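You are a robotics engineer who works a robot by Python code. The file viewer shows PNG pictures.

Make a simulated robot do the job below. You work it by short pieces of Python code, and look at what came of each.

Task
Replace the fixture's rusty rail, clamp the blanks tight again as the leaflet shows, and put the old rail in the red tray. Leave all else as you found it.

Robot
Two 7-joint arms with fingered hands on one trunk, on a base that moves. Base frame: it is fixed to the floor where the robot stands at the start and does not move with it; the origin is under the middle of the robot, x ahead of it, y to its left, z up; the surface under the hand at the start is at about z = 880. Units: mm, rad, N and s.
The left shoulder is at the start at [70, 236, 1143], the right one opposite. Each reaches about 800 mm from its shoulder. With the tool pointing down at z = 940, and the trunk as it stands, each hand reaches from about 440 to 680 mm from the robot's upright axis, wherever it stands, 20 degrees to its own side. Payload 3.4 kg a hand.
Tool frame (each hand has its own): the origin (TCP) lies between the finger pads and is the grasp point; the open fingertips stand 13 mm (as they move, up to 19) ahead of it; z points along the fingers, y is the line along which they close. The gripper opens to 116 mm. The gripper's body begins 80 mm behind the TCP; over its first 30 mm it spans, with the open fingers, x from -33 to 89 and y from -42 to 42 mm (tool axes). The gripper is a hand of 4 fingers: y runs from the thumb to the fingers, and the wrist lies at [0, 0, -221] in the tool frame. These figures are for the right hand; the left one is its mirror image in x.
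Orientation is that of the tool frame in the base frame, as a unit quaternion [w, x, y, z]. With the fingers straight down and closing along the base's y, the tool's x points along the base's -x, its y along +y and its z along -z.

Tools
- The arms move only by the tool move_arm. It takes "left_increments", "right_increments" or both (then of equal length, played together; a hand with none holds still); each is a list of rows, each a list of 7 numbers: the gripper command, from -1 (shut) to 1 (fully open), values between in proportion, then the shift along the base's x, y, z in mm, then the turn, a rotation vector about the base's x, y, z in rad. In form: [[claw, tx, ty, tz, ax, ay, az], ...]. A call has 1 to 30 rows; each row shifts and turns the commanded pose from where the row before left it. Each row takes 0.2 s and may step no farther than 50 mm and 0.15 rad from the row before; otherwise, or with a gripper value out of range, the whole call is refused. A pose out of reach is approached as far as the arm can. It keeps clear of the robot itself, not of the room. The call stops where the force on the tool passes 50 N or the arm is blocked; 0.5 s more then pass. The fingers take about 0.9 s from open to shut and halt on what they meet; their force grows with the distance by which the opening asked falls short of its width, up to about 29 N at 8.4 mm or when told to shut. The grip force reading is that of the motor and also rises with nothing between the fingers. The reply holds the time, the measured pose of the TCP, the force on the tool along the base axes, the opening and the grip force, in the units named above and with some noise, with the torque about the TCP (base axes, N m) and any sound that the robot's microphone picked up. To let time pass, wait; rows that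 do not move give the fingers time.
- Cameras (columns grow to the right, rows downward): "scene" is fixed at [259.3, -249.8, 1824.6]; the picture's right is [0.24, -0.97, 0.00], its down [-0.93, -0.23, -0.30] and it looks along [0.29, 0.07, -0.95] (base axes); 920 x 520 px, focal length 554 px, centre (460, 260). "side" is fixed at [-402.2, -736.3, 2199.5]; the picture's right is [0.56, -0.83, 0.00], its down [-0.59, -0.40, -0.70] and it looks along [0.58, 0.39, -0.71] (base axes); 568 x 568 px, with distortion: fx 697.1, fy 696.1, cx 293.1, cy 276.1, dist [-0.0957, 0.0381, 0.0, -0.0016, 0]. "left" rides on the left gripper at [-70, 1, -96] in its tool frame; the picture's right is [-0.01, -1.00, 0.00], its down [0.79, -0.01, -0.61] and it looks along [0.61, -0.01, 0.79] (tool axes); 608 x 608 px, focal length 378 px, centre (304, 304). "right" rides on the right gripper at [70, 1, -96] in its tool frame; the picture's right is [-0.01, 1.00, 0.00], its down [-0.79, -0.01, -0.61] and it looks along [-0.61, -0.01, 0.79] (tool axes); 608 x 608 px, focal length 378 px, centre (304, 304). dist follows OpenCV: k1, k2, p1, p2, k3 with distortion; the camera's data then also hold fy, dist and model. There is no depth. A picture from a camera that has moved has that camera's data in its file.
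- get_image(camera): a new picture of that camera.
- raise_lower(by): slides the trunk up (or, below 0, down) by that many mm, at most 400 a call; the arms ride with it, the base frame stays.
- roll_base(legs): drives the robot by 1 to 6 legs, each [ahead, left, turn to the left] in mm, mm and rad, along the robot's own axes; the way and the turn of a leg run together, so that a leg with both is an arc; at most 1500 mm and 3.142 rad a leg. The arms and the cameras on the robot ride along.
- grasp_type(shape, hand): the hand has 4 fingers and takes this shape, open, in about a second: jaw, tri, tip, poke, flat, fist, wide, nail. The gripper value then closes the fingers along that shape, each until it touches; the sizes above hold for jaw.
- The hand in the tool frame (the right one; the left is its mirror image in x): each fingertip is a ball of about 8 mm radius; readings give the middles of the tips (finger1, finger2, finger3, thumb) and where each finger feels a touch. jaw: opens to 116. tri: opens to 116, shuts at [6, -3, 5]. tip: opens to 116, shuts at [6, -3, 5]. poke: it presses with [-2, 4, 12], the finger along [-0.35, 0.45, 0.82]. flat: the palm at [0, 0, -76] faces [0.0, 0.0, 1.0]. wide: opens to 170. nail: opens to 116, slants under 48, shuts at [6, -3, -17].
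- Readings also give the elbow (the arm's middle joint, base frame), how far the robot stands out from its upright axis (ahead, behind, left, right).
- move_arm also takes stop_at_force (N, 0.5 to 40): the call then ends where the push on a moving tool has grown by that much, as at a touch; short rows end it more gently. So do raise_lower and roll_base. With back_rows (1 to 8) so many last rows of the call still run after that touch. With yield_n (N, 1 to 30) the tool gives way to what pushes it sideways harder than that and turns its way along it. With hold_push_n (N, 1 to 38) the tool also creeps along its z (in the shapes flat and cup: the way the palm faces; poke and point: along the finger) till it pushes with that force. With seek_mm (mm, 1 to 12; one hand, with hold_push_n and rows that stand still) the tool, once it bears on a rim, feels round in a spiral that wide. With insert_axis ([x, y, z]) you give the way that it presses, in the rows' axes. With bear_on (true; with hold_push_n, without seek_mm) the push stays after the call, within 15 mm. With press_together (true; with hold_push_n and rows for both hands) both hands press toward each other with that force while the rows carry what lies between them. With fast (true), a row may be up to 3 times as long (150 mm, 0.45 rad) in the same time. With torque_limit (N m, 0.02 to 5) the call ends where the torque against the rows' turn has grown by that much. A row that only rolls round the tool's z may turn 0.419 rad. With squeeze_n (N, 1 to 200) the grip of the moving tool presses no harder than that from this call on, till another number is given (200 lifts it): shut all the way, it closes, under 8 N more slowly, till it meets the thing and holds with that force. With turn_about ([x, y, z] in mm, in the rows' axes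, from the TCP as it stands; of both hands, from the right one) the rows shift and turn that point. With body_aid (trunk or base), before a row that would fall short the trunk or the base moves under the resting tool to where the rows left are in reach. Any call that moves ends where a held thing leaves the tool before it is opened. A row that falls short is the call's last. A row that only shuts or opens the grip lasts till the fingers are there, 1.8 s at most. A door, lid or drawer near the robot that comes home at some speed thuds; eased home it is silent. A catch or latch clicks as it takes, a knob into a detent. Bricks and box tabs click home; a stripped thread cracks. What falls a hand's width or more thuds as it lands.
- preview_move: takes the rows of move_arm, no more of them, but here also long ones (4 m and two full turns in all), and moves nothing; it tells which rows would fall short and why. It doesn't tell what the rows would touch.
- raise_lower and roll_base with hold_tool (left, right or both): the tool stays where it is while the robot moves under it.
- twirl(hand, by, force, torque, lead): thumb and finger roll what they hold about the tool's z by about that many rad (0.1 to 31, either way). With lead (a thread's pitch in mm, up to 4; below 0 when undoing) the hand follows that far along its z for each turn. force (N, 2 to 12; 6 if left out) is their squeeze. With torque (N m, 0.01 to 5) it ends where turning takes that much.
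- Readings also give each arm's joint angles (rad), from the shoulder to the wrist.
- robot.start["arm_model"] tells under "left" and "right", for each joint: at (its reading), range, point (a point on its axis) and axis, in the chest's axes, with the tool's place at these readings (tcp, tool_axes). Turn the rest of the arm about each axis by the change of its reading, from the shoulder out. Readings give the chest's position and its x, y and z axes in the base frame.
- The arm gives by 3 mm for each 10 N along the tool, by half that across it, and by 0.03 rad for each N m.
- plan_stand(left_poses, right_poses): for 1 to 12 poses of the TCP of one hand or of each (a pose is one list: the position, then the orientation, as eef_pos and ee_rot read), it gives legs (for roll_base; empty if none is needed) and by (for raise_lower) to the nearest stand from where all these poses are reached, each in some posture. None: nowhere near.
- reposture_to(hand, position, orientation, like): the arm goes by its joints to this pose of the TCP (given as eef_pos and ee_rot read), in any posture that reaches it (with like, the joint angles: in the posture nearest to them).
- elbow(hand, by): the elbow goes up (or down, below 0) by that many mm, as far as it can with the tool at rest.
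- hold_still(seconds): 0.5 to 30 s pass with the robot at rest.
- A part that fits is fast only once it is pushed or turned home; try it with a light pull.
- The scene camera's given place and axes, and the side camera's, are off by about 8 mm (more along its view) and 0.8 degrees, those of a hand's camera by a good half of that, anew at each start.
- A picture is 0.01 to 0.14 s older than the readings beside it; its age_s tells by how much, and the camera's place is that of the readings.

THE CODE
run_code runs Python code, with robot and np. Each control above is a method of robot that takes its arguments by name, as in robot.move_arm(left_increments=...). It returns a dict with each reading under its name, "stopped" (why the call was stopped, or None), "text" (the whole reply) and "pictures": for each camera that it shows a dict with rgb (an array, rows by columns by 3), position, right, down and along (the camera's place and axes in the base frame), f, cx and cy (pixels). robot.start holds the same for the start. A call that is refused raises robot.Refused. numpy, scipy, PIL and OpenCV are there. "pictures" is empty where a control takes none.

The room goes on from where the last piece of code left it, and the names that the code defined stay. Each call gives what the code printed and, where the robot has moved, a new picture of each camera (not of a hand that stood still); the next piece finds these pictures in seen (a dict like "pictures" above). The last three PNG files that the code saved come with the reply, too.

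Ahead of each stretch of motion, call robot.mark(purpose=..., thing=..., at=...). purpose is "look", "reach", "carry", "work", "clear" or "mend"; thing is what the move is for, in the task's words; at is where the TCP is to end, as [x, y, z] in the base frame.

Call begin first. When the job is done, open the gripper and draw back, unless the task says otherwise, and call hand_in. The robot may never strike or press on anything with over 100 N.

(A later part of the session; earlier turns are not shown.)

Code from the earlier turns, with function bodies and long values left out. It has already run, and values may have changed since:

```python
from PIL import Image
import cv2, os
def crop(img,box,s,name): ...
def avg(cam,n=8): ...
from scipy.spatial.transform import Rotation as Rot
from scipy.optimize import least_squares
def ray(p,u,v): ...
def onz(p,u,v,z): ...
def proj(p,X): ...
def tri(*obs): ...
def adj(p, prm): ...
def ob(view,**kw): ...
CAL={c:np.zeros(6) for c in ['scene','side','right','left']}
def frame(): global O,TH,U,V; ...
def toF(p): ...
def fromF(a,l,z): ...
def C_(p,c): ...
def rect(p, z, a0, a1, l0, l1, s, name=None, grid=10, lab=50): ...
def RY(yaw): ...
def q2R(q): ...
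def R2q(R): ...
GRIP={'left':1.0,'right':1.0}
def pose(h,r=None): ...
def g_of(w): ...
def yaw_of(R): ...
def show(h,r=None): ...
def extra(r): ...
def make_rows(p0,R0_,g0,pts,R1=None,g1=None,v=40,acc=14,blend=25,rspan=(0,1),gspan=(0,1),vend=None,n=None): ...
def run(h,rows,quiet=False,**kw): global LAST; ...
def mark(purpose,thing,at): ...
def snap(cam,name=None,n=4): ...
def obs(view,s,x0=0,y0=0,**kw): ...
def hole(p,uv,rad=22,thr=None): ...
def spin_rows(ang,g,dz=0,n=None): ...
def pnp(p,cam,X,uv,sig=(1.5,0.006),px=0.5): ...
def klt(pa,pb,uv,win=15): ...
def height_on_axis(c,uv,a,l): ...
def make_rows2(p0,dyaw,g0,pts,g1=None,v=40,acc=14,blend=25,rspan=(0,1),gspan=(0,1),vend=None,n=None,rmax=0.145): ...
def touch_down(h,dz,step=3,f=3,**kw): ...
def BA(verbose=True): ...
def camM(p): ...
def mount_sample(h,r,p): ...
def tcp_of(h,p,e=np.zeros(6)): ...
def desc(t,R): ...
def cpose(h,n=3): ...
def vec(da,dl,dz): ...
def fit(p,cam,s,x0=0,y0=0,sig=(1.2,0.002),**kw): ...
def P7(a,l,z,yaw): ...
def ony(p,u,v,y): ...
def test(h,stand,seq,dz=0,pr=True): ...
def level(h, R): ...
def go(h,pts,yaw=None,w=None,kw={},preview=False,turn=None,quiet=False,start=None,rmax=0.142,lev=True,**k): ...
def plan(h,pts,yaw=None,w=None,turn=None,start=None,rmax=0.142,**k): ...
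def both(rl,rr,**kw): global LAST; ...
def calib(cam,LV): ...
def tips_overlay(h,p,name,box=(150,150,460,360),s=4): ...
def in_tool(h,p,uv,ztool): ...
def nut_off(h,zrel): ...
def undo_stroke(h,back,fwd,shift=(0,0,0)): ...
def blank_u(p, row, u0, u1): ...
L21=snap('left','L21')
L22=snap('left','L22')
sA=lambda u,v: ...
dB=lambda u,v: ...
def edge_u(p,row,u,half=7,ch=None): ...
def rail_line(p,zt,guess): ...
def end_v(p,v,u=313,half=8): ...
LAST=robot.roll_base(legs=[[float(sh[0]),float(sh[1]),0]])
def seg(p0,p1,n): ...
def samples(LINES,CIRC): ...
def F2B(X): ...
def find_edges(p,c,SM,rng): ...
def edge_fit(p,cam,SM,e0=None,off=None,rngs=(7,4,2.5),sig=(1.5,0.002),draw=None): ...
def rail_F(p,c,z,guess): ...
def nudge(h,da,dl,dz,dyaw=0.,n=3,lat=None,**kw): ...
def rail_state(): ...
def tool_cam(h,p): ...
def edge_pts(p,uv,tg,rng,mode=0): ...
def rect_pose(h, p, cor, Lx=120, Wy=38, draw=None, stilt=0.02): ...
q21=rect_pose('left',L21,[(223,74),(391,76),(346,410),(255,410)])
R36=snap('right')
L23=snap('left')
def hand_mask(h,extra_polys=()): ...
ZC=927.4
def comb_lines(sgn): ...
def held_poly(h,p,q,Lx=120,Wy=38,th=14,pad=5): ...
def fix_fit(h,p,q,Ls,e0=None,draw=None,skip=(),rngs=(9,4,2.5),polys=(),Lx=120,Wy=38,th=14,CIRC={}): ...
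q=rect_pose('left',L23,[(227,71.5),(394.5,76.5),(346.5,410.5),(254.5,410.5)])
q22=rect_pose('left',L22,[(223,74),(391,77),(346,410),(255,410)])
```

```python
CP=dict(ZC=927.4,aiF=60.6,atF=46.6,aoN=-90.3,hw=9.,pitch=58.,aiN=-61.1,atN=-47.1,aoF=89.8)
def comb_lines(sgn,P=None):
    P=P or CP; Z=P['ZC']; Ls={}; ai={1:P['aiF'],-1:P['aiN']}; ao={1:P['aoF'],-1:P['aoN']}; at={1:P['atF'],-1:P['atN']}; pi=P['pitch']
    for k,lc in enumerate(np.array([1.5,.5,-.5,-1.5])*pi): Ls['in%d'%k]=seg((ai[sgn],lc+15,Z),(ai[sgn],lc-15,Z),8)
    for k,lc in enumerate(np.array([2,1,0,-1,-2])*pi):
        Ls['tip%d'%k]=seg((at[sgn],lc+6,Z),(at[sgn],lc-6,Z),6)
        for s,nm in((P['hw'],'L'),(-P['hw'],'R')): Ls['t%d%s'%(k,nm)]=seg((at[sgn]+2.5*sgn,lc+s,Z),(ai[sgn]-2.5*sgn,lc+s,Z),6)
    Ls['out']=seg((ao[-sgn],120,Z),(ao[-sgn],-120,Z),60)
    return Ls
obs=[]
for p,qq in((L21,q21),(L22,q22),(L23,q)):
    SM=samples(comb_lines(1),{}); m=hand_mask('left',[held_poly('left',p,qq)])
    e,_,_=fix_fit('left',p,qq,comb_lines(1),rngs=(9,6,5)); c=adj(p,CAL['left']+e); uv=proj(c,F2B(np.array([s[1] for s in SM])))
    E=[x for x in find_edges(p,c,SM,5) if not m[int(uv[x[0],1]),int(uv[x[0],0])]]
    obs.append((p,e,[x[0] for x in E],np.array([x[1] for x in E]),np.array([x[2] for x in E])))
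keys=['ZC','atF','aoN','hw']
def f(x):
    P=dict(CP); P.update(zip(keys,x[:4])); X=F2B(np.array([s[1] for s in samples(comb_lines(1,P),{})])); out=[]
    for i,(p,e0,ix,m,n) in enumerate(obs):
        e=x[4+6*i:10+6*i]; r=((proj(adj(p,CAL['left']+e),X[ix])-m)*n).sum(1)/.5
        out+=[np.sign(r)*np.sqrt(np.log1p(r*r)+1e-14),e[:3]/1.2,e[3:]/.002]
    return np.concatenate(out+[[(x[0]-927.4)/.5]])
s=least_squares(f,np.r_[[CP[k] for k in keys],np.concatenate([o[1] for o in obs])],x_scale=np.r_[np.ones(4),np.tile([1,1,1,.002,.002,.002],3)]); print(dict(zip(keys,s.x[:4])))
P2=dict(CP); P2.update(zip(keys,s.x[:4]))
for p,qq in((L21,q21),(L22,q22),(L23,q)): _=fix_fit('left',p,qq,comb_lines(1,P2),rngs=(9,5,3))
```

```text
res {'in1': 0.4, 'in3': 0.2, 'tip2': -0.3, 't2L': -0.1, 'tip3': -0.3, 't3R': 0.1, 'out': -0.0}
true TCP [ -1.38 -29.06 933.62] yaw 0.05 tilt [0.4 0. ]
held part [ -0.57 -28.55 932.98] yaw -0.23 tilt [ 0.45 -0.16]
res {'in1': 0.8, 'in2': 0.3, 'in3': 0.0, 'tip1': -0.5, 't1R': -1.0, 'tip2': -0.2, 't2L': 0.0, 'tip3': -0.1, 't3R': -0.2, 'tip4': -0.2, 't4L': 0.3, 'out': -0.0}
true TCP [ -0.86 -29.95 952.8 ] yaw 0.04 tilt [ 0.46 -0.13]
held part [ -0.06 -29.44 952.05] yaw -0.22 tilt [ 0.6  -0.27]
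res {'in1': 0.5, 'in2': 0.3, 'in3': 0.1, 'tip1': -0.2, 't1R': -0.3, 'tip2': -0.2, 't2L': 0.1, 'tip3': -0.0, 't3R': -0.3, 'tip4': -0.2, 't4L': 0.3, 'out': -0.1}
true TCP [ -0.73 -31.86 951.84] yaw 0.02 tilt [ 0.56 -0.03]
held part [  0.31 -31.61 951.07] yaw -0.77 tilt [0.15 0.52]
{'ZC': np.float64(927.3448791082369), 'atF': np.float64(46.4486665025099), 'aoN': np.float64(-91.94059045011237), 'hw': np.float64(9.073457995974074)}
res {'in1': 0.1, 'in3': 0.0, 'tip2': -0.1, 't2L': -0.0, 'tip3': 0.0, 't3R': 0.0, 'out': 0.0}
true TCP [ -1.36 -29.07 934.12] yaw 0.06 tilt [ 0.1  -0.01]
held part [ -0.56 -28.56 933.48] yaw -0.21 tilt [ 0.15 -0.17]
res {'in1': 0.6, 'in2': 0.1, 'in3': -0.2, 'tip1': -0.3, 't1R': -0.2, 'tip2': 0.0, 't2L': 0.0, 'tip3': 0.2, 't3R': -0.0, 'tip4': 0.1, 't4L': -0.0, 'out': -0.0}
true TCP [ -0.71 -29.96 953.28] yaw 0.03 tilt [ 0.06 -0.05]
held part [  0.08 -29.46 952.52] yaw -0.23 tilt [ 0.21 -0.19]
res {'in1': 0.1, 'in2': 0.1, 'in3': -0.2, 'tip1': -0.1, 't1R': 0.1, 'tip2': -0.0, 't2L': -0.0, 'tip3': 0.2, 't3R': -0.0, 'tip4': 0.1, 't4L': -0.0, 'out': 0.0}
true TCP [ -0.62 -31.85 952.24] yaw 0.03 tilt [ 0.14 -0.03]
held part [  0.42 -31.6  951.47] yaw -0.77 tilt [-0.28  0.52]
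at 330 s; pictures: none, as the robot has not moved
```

```python
CP=P2
nudge('left',-0.65,2.1,-7.3,dyaw=0.7,n=3,stop_at_force=4)
L24=snap('left')
q=rect_pose('left',L24,[(227,71.5),(394.5,76.5),(346.5,410.5),(254.5,410.5)])
_=fix_fit('left',L24,q,comb_lines(1),rngs=(9,5,3),draw='a.png')
```

```text
left t 330.7 F-frame [ -0.8  -27.85 944.6 ] yaw-TH 1.07 tilt [-0.02  0.11] F [ 0.47 -1.11 -1.5 ] T [-0.02, 0.01, 0.03] w 34.7 gf 24.0 stop None
    ['left_touch: [[-18.0, 18.6, 4.0], [19.1, 19.8, 3.6], [17.6, -18.9, 4.4], [-18.4, -19.5, 3.9]]', 'right_touch: [[17.8, 19.4, 5.0], [-18.9, 20.3, 4.9], [-18.9, -18.3, 5.0], [19.7, -18.2, 3.8]]', "left joints allow a turn about the tool's z of: [2.618, -3.316]"]
in tool: xyz [-0.91  0.29  0.84] rot deg [-0.13  0.39  0.82] n 65
res {'in1': 0.0, 'in2': -0.0, 'in3': -0.1, 'tip1': 0.1, 't1R': -0.0, 'tip2': -0.1, 't2L': 0.0, 'tip3': 0.0, 't3R': 0.0, 'tip4': -0.1, 't4L': -0.0, 'out': 0.1}
true TCP [ -2.01 -29.69 945.07] yaw 0.96 tilt [0.07 0.03]
held part [ -1.1  -29.38 944.23] yaw 0.14 tilt [-0.32  0.16]
at 331 s; pictures: scene, left, side, a.png
```

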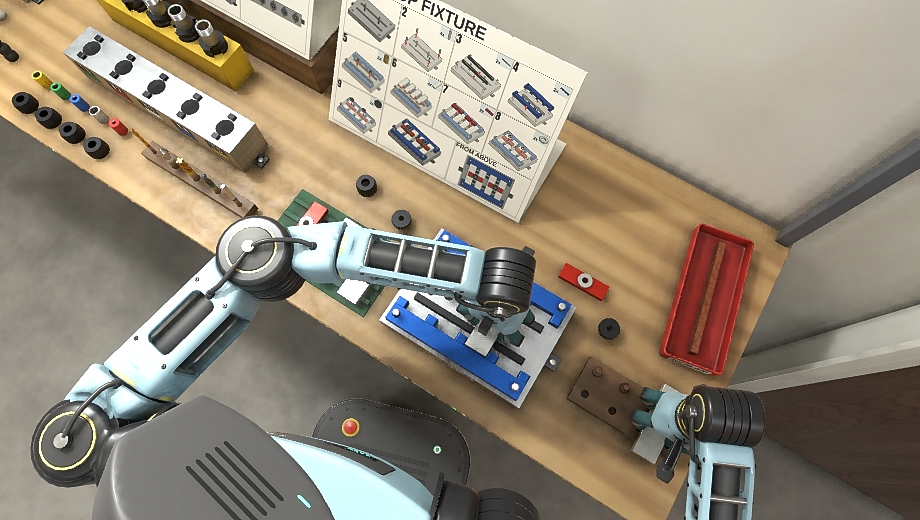

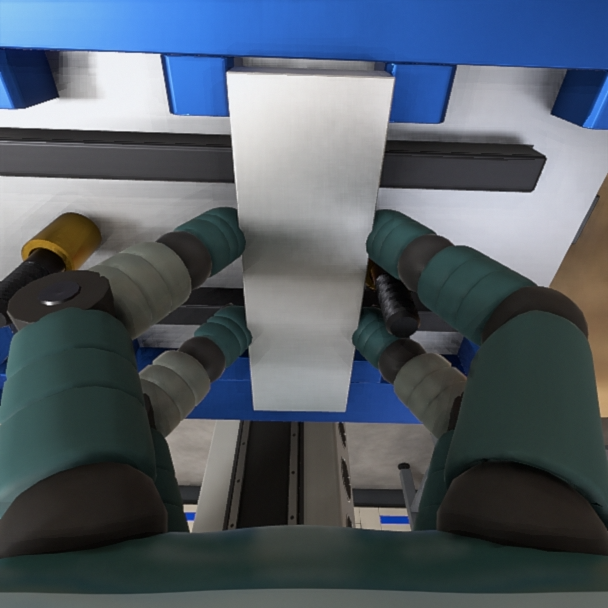

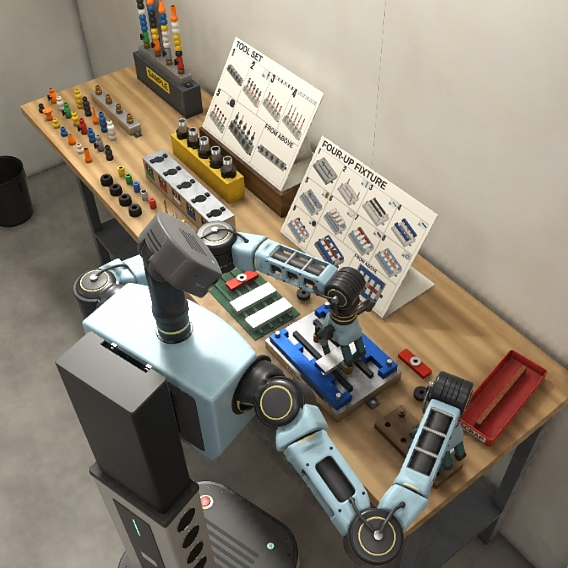

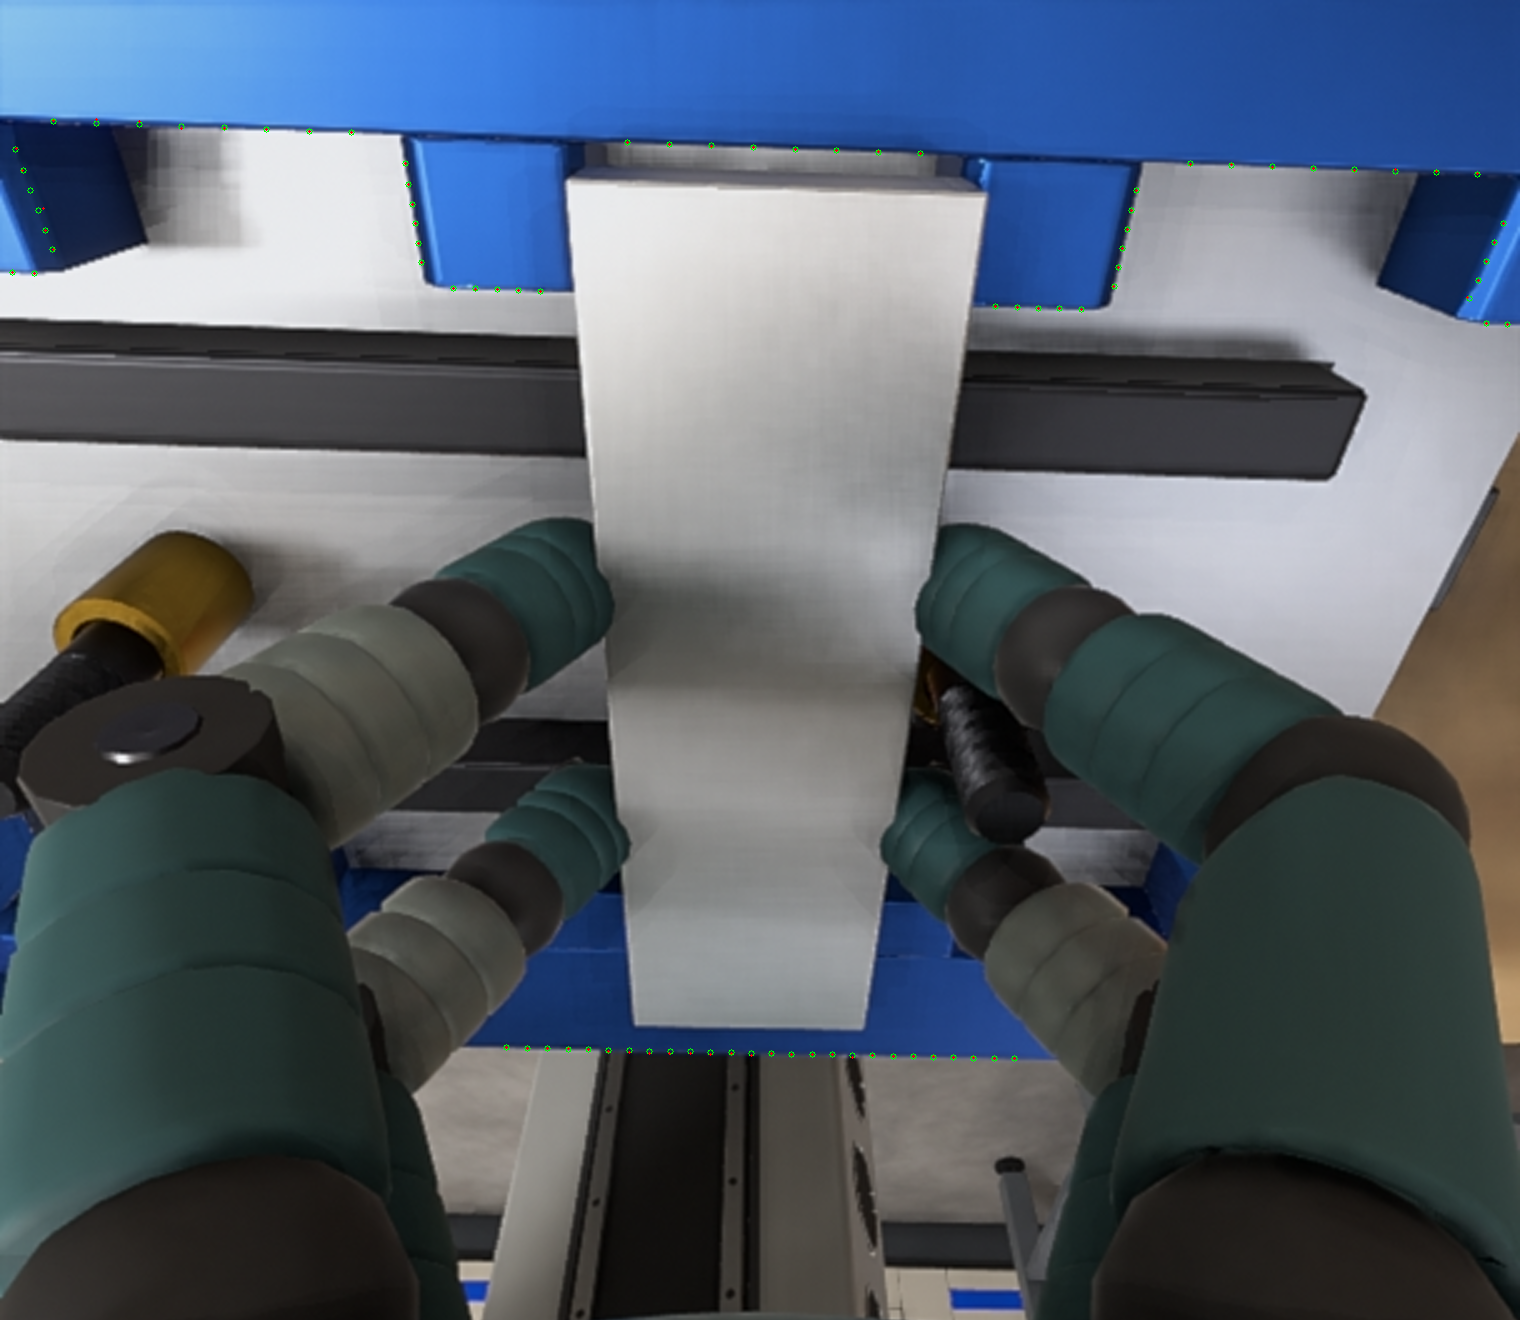

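```python
g=GRIP['left']
rows=[[g]+vec(0.75,0.45,-0.6)+[0,0,float(np.radians(-0.15))]]+[[g,0,0,-1.6,0,0,0]]+[[g,0,0,-2.8,0,0,0]]*4
run('left',rows,stop_at_force=5)
L25=snap('left')
q=rect_pose('left',L25,[(227,71.5),(394.5,76.5),(346.5,410.5),(254.5,410.5)])
_=fix_fit('left',L25,q,comb_lines(1),rngs=(9,5,3))
```

```text
left t 332.3 F-frame [ -0.81 -29.11 933.7 ] yaw-TH 1.07 tilt [-0.04  0.23] F [-0.38  0.19  2.1 ] T [-0.04, -0.02, 0.06] w 34.7 gf 23.9 stop None
    ['left_touch: [[-18.0, 18.2, 5.0], [18.6, 18.7, 4.2], [18.3, -18.3, 3.7], [-18.5, -20.0, 4.2]]', 'right_touch: [[18.8, 20.7, 5.4], [-19.2, 20.1, 4.9], [-19.8, -18.3, 5.0], [18.6, -18.0, 3.5]]', "left joints allow a turn about the tool's z of: [2.618, -3.316]"]
in tool: xyz [-0.97  0.36  0.62] rot deg [-0.06 -0.03  0.83] n 64
res {'in1': 0.2, 'in3': -0.0, 'tip2': -0.1, 't2L': -0.0, 'tip3': 0.0, 't3R': 0.0, 'out': 0.0}
true TCP [ -1.59 -29.74 933.94] yaw 0.97 tilt [0.1  0.09]
held part [ -0.63 -29.36 933.32] yaw 0.15 tilt [0.13 0.15]
at 332 s; pictures: scene, left, side
```

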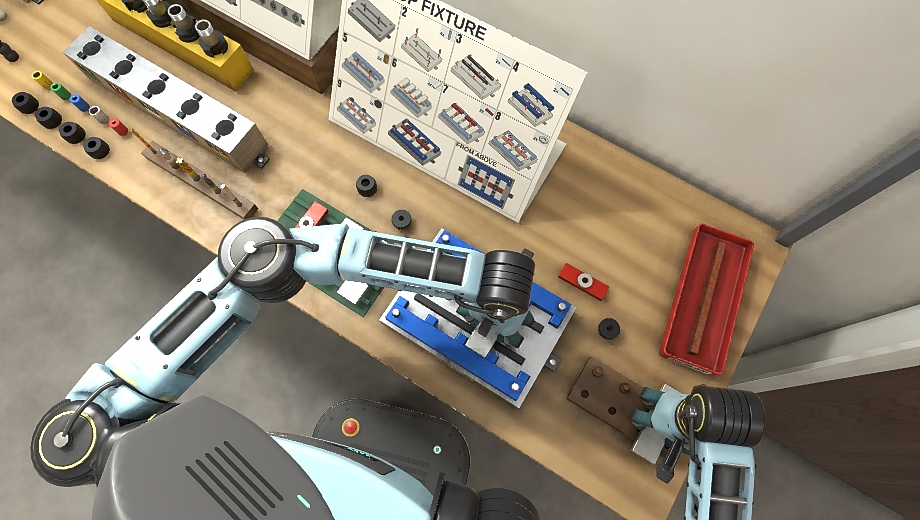

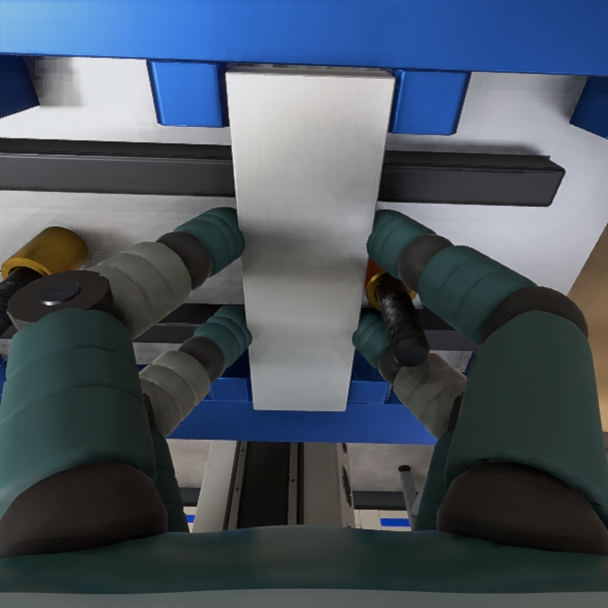

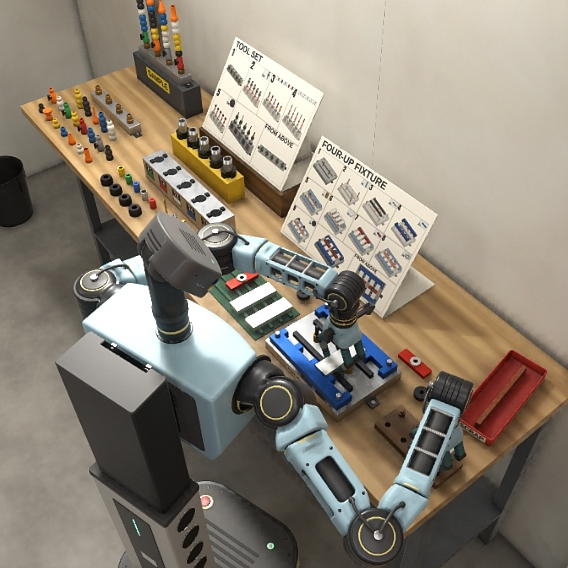

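```python
mark('clear','blank',(-1,-29,990))
run('left',[[g_of(49),0,0,0,0,0,0]],quiet=True)
mark('reach','blank',(-35.5,206.9,904.5))
go('left',[(-1.0,-29.3,1000),(-35.5,206.9,1000),(-35.5,206.9,928)],yaw=0.,w=50,blend=[28,55],rspan=(0.2,0.8),vend=9)
L26=snap('left'); Image.fromarray(L26['rgb']).save('a.png')
```

```text
left t 336.6 F-frame [-34.61 208.74 928.3 ] yaw-TH 0.01 tilt [0.21 0.15] F [ 1.08  0.88 -0.1 ] T [0.0, 0.03, -0.01] w 49.8 gf 0.0 stop None
    ['right_touch: [[19.6, 19.6, 4.8], [-19.4, 20.8, 5.1], [-19.5, -18.2, 5.6], [19.4, -18.0, 3.9]]', "left joints allow a turn about the tool's z of: [2.443, -3.491]"]
   by camera: [-35.79 207.95 927.34] yaw 0.04 tilt [0.13 0.07]
at 337 s; pictures: scene, left, side, a.png
```

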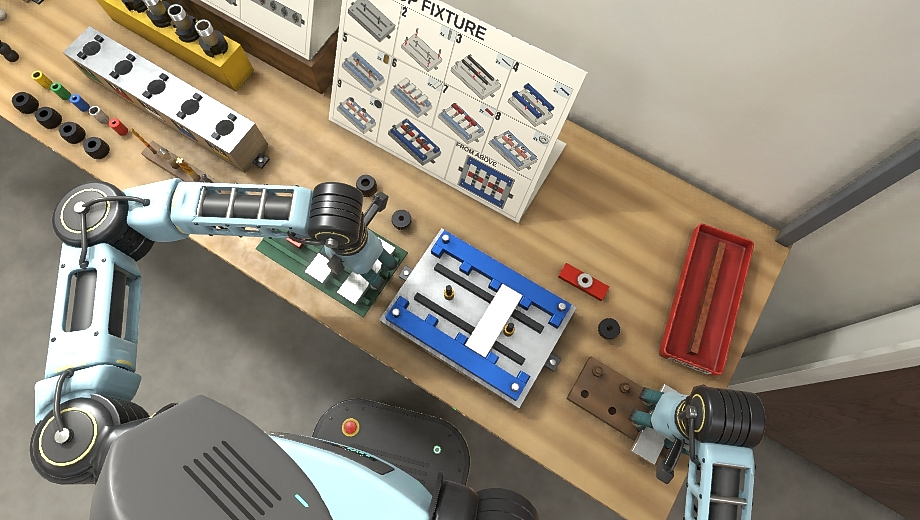

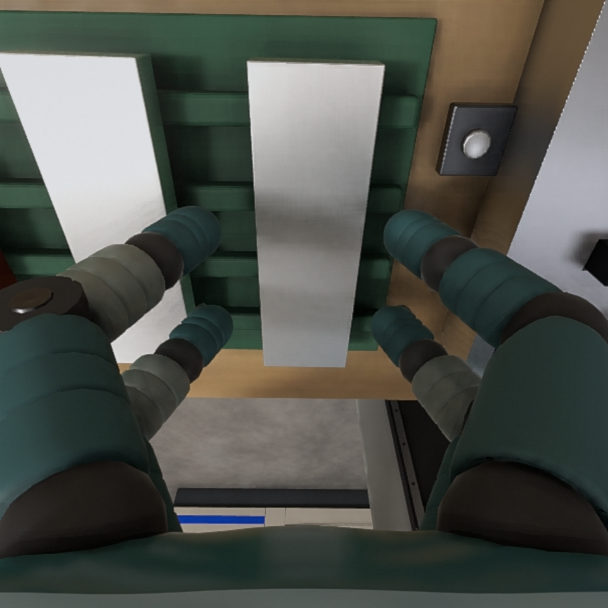

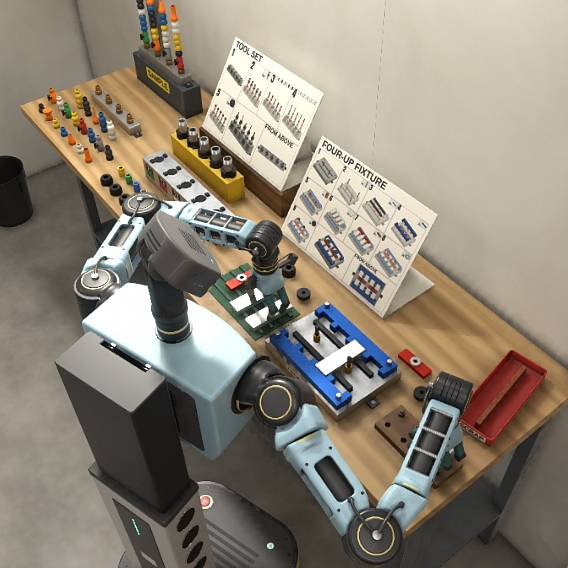

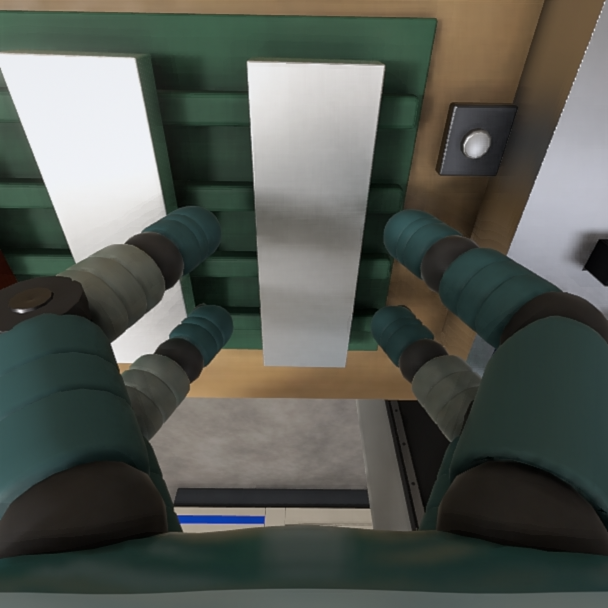

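```python
q=rect_pose('left',L26,[(247.5,62),(384.5,65),(345,367),(264,366)])
nudge('left',-q[0]+0.3,q[1]-0.3,-(q[2]-0.6),dyaw=-np.degrees(q[5])+0.2,n=5,lat=3,stop_at_force=4)
L27=snap('left'); Image.fromarray(L27['rgb']).save('a.png')
```

```text
in tool: xyz [-1.21 -1.59 24.96] rot deg [ 0.01 -0.23  0.62] n 72
left t 338.4 F-frame [-32.79 205.12 905.2 ] yaw-TH -0.44 tilt [0.08 0.24] F [ 0.03 -0.73  0.5 ] T [0.0, -0.03, 0.0] w 49.5 gf 0.1 stop stopped in row 5 (left hand): the force on the tool changed by as much as was asked; the commanded pose now lies on the row's line, as far along as the tool got
    ['left_touch: [-, [20.8, 35.7, 14.2], -, -]', 'right_touch: [[19.2, 20.6, 3.9], [-19.0, 20.5, 4.3], [-19.4, -18.4, 4.9], [19.9, -17.8, 4.2]]', "left joints allow a turn about the tool's z of: [2.443, -3.491]", "stopped in row 5 (left hand): the force on the tool changed by as much as was asked; the commanded pose now lies on the row's line, as far along as the tool got"]
at 338 s; pictures: scene, left, side, a.png
```

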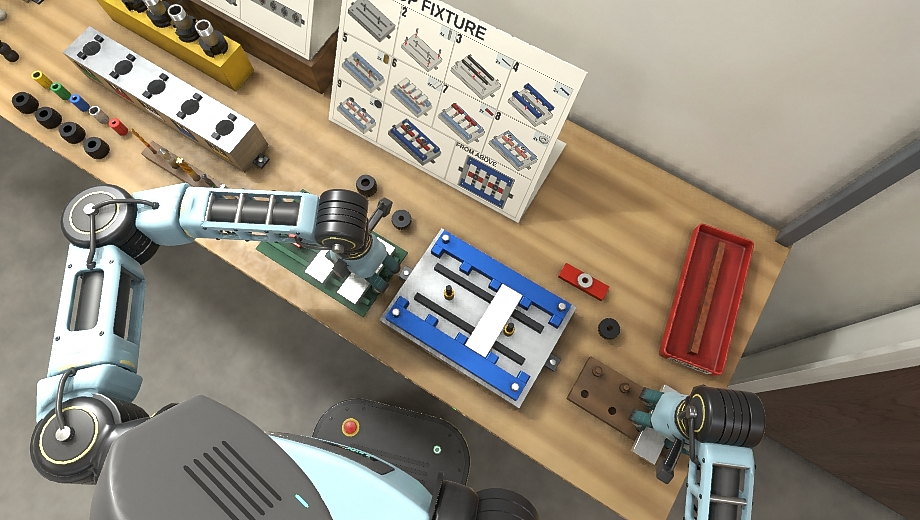

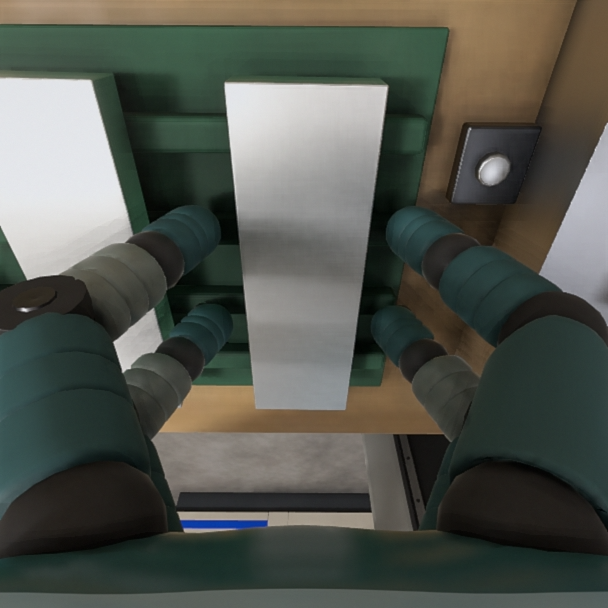

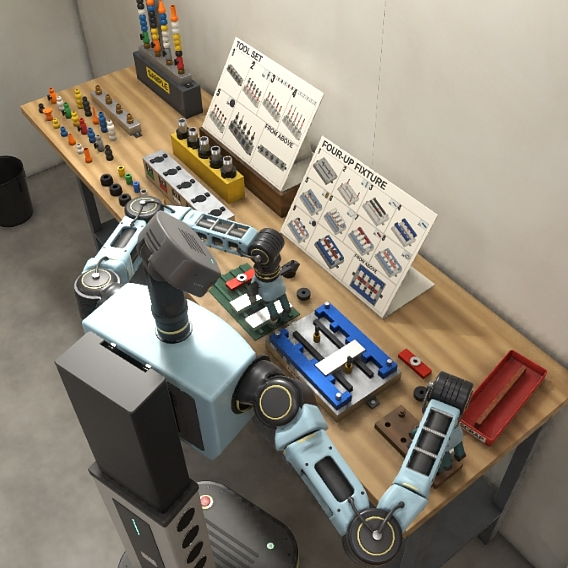

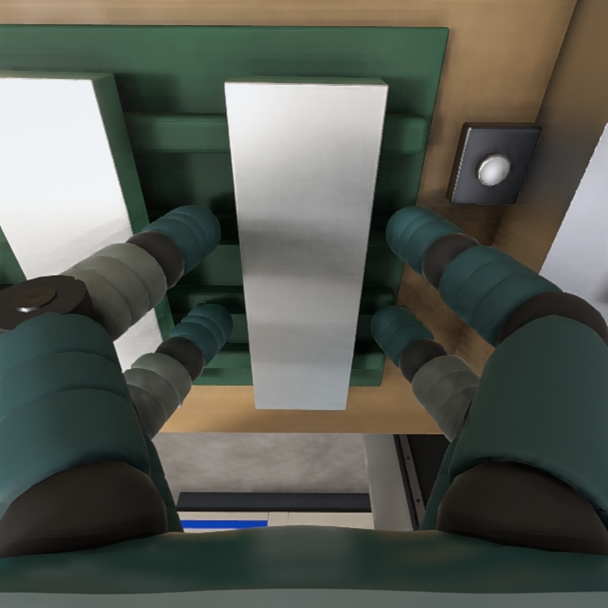

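```python
q=rect_pose('left',L27,[(224,82),(388,85),(345.5,409.5),(255.5,409)])
c=C_(L26,'left')
for v in(92,97,122,183,187,207,255,258,276,315,319,336):
    print(v,[np.round(toF(onz(c,175 if v<210 else 240,v,z)),1) for z in(890,)])
```

```text
in tool: xyz [0.96 0.58 2.53] rot deg [ 0.16 -0.16  0.13] n 72
92 [array([ 16.1, 249.6, 890. ])]
97 [array([ 14.7, 249.8, 890. ])]
122 [array([  7.4, 251.2, 890. ])]
183 [array([-12.9, 255.1, 890. ])]
187 [array([-14.3, 255.4, 890. ])]
207 [array([-22. , 256.8, 890. ])]
255 [array([-42.2, 234.3, 890. ])]
258 [array([-43.6, 234.4, 890. ])]
276 [array([-52.4, 235.1, 890. ])]
315 [array([-73.6, 237. , 890. ])]
319 [array([-76. , 237.2, 890. ])]
336 [array([-86.6, 238.1, 890. ])]
at 338 s; pictures: none, as the robot has not moved
```

```python
run('left',[[-1,0,0,0,0,0,0]],squeeze_n=22)
L28=snap('left'); Image.fromarray(L28['rgb']).save('a.png')
def corners_auto(h,p,q0,Lx=120,Wy=38):
    c=tool_cam(h,p); sg=1 if h=='right' else -1
    Cn=np.array([[Lx/2,-Wy/2,0],[Lx/2,Wy/2,0],[-Lx/2,Wy/2,0],[-Lx/2,-Wy/2,0]])*[sg,sg,1]
    return proj(c,Rot.from_rotvec(q0[3:]).apply(Cn)+q0[:3])
```

```text
left t 339.6 F-frame [-32.62 206.23 905.3 ] yaw-TH -0.44 tilt [0.08 0.24] F [0.13 0.57 1.1 ] T [-0.04, 0.01, 0.0] w 39.0 gf 22.1 stop None
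    ['left_mean force: [0.68, 0.51, 1.84]', 'left_touch: [[-18.8, 16.2, 4.3], [19.2, 17.6, 6.8], [19.1, -23.1, 3.3], [-19.0, -22.9, 4.4]]', 'right_mean force: [-0.12, -0.14, 0.14]', 'right_touch: [[19.1, 20.1, 4.6], [-19.2, 19.9, 4.3], [-18.8, -18.5, 5.4], [18.9, -18.5, 4.5]]', "left joints allow a turn about the tool's z of: [2.443, -3.491]"]
at 340 s; pictures: scene, left, side, a.png
```

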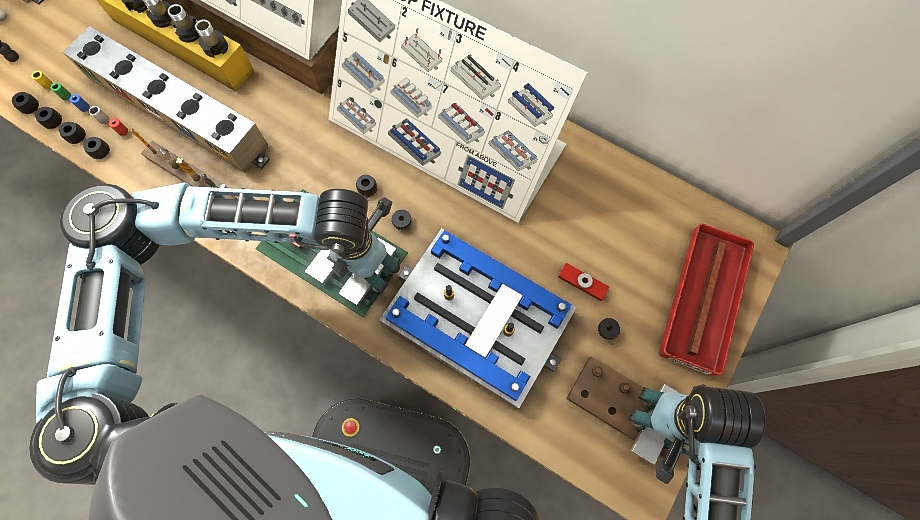

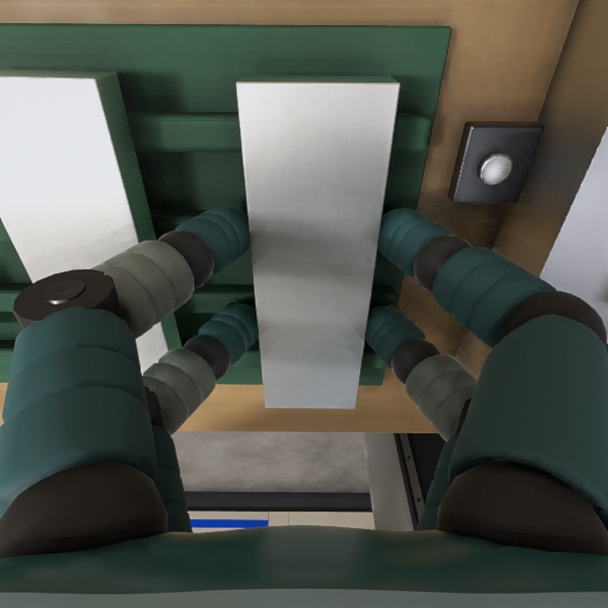

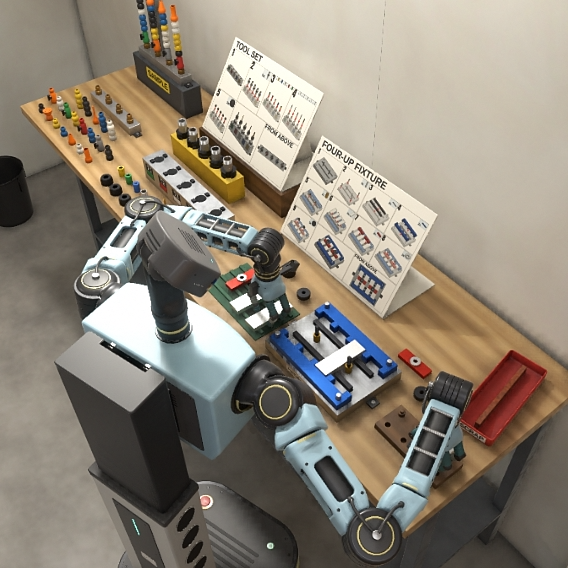

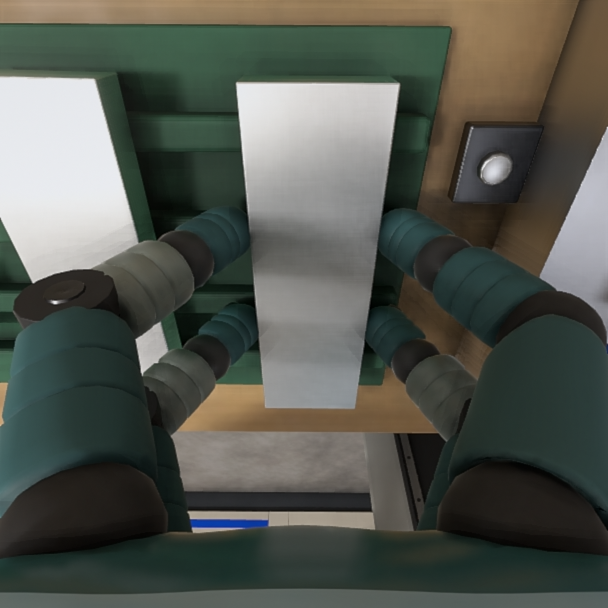

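```python
print([ (k,LAST[k]) for k in LAST if k.startswith('left_finger')])
mark('carry','blank',(0,29,935))
run('left',[[-1,0,0,1.5,0,0,0],[-1,0,0,2,0,0,0],[-1,0,0,2.5,0,0,0]],squeeze_n=24)
print([ (k,LAST[k]) for k in LAST if k.startswith('left_finger')])
L29=snap('left'); Image.fromarray(L29['rgb']).save('a.png')
```

```text
[('left_fingertips', [[-19.1, 21.6, 4.1], [18.8, 22.0, 5.3], [19.0, -28.9, 3.9], [-19.7, -29.3, 3.9]])]
left t 340.6 F-frame [-33.07 205.66 911.1 ] yaw-TH -0.44 tilt [0.08 0.24] F [-0.95 -0.31 -1.7 ] T [-0.01, 0.01, 0.01] w 38.0 gf 23.8 stop None
    ['left_touch: [[-19.4, 15.4, 3.8], [18.8, 16.3, 4.0], [18.2, -23.2, 3.9], [-19.0, -22.4, 2.8]]', 'right_touch: [[18.3, 19.8, 3.5], [-19.3, 20.3, 3.7], [-19.1, -18.7, 5.5], [19.4, -18.2, 4.4]]', "left joints allow a turn about the tool's z of: [2.443, -3.491]"]
[('left_fingertips', [[-19.2, 20.0, 4.0], [19.2, 19.7, 4.3], [19.6, -26.5, 4.0], [-18.5, -27.1, 3.3]])]
at 341 s; pictures: scene, left, side, a.png
```

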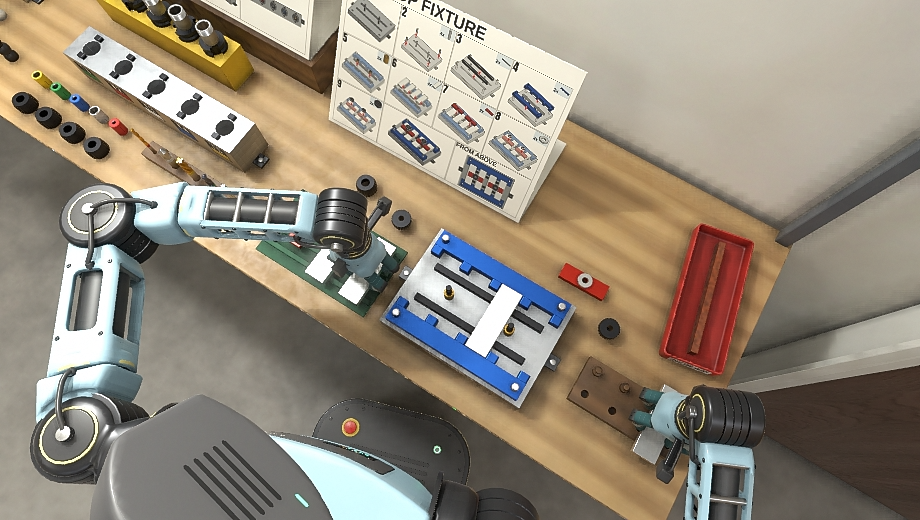

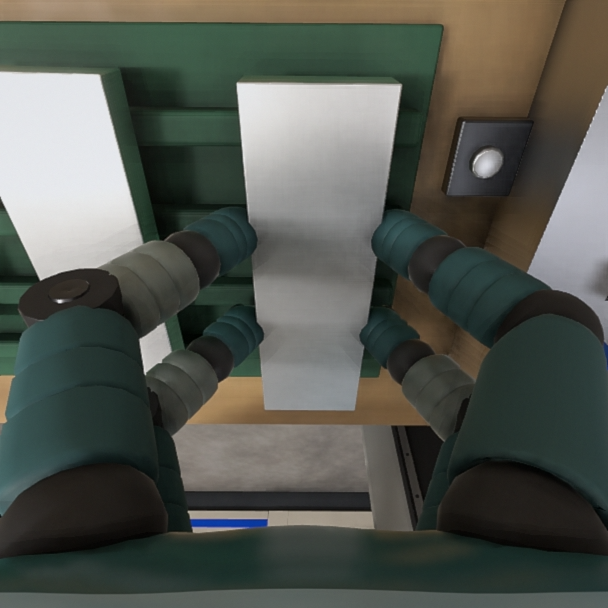

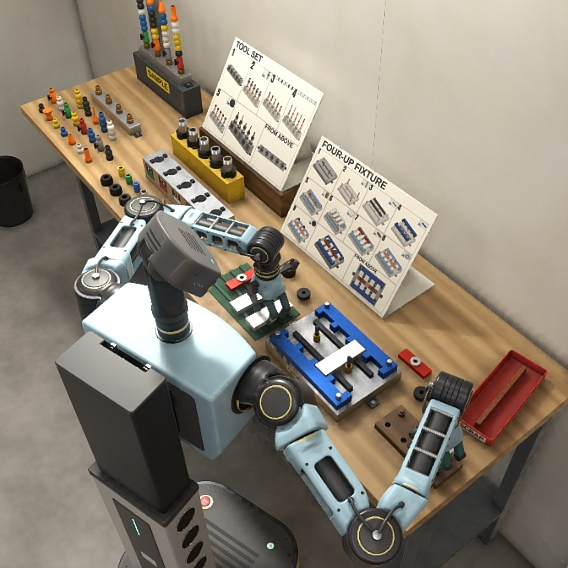

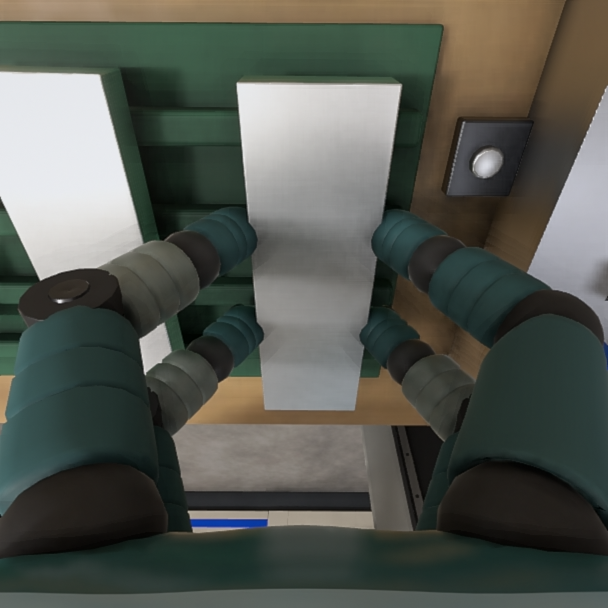

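```python
q=rect_pose('left',L29,[(237,82.5),(401.5,85),(355,410.5),(264.5,410)])
t0,R0_=cpose('left'); f0=toF(t0)
ta,tl=-0.4+q[0]+0.3,29-q[1]+1.0
go('left',[(f0[0],f0[1],1002),(ta,tl,1002),(ta,tl,954.5)],yaw=q[5],blend=[45,28],vend=8,start=(t0,R0_))
L30=snap('left'); Image.fromarray(L30['rgb']).save('a.png')
q=rect_pose('left',L30,corners_auto('left',L30,q))
_=fix_fit('left',L30,q,comb_lines(1),rngs=(9,5,3),draw='a.png',skip=('in2',))
```

```text
in tool: xyz [ 0.78 -2.8   2.19] rot deg [-0.02 -0.13 -0.28] n 65
left t 343.5 F-frame [  0.92  31.57 955.5 ] yaw-TH -0.44 tilt [-0.02  0.11] F [ 0.03 -0.09 -0.8 ] T [0.04, 0.04, 0.01] w 38.0 gf 23.8 stop None
    ['left_touch: [[-19.2, 16.2, 4.2], [19.3, 15.5, 4.7], [19.5, -24.3, 4.0], [-19.2, -22.4, 2.5]]', 'right_touch: [[19.0, 20.1, 4.3], [-19.7, 20.2, 4.6], [-19.0, -18.1, 5.0], [19.0, -17.5, 4.3]]', "left joints allow a turn about the tool's z of: [2.618, -3.316]"]
   by camera: [  1.36  32.86 955.41] yaw -0.49 tilt [ 0.16 -0.01]
in tool: xyz [ 0.68 -2.75  2.18] rot deg [ 0.02  0.01 -0.29] n 64
res {'in0': -0.0, 'in1': -0.1, 'tip0': 0.2, 'tip1': -0.1, 'tip2': 0.4, 't2R': 0.1, 'tip3': 0.0, 't3L': -0.1, 'out': -0.0}
true TCP [  0.03  33.5  956.19] yaw -0.49 tilt [ 0.06 -0.04]
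held part [ -0.67  30.76 954.01] yaw -0.20 tilt [ 0.05 -0.06]
at 344 s; pictures: scene, left, side, a.png
```

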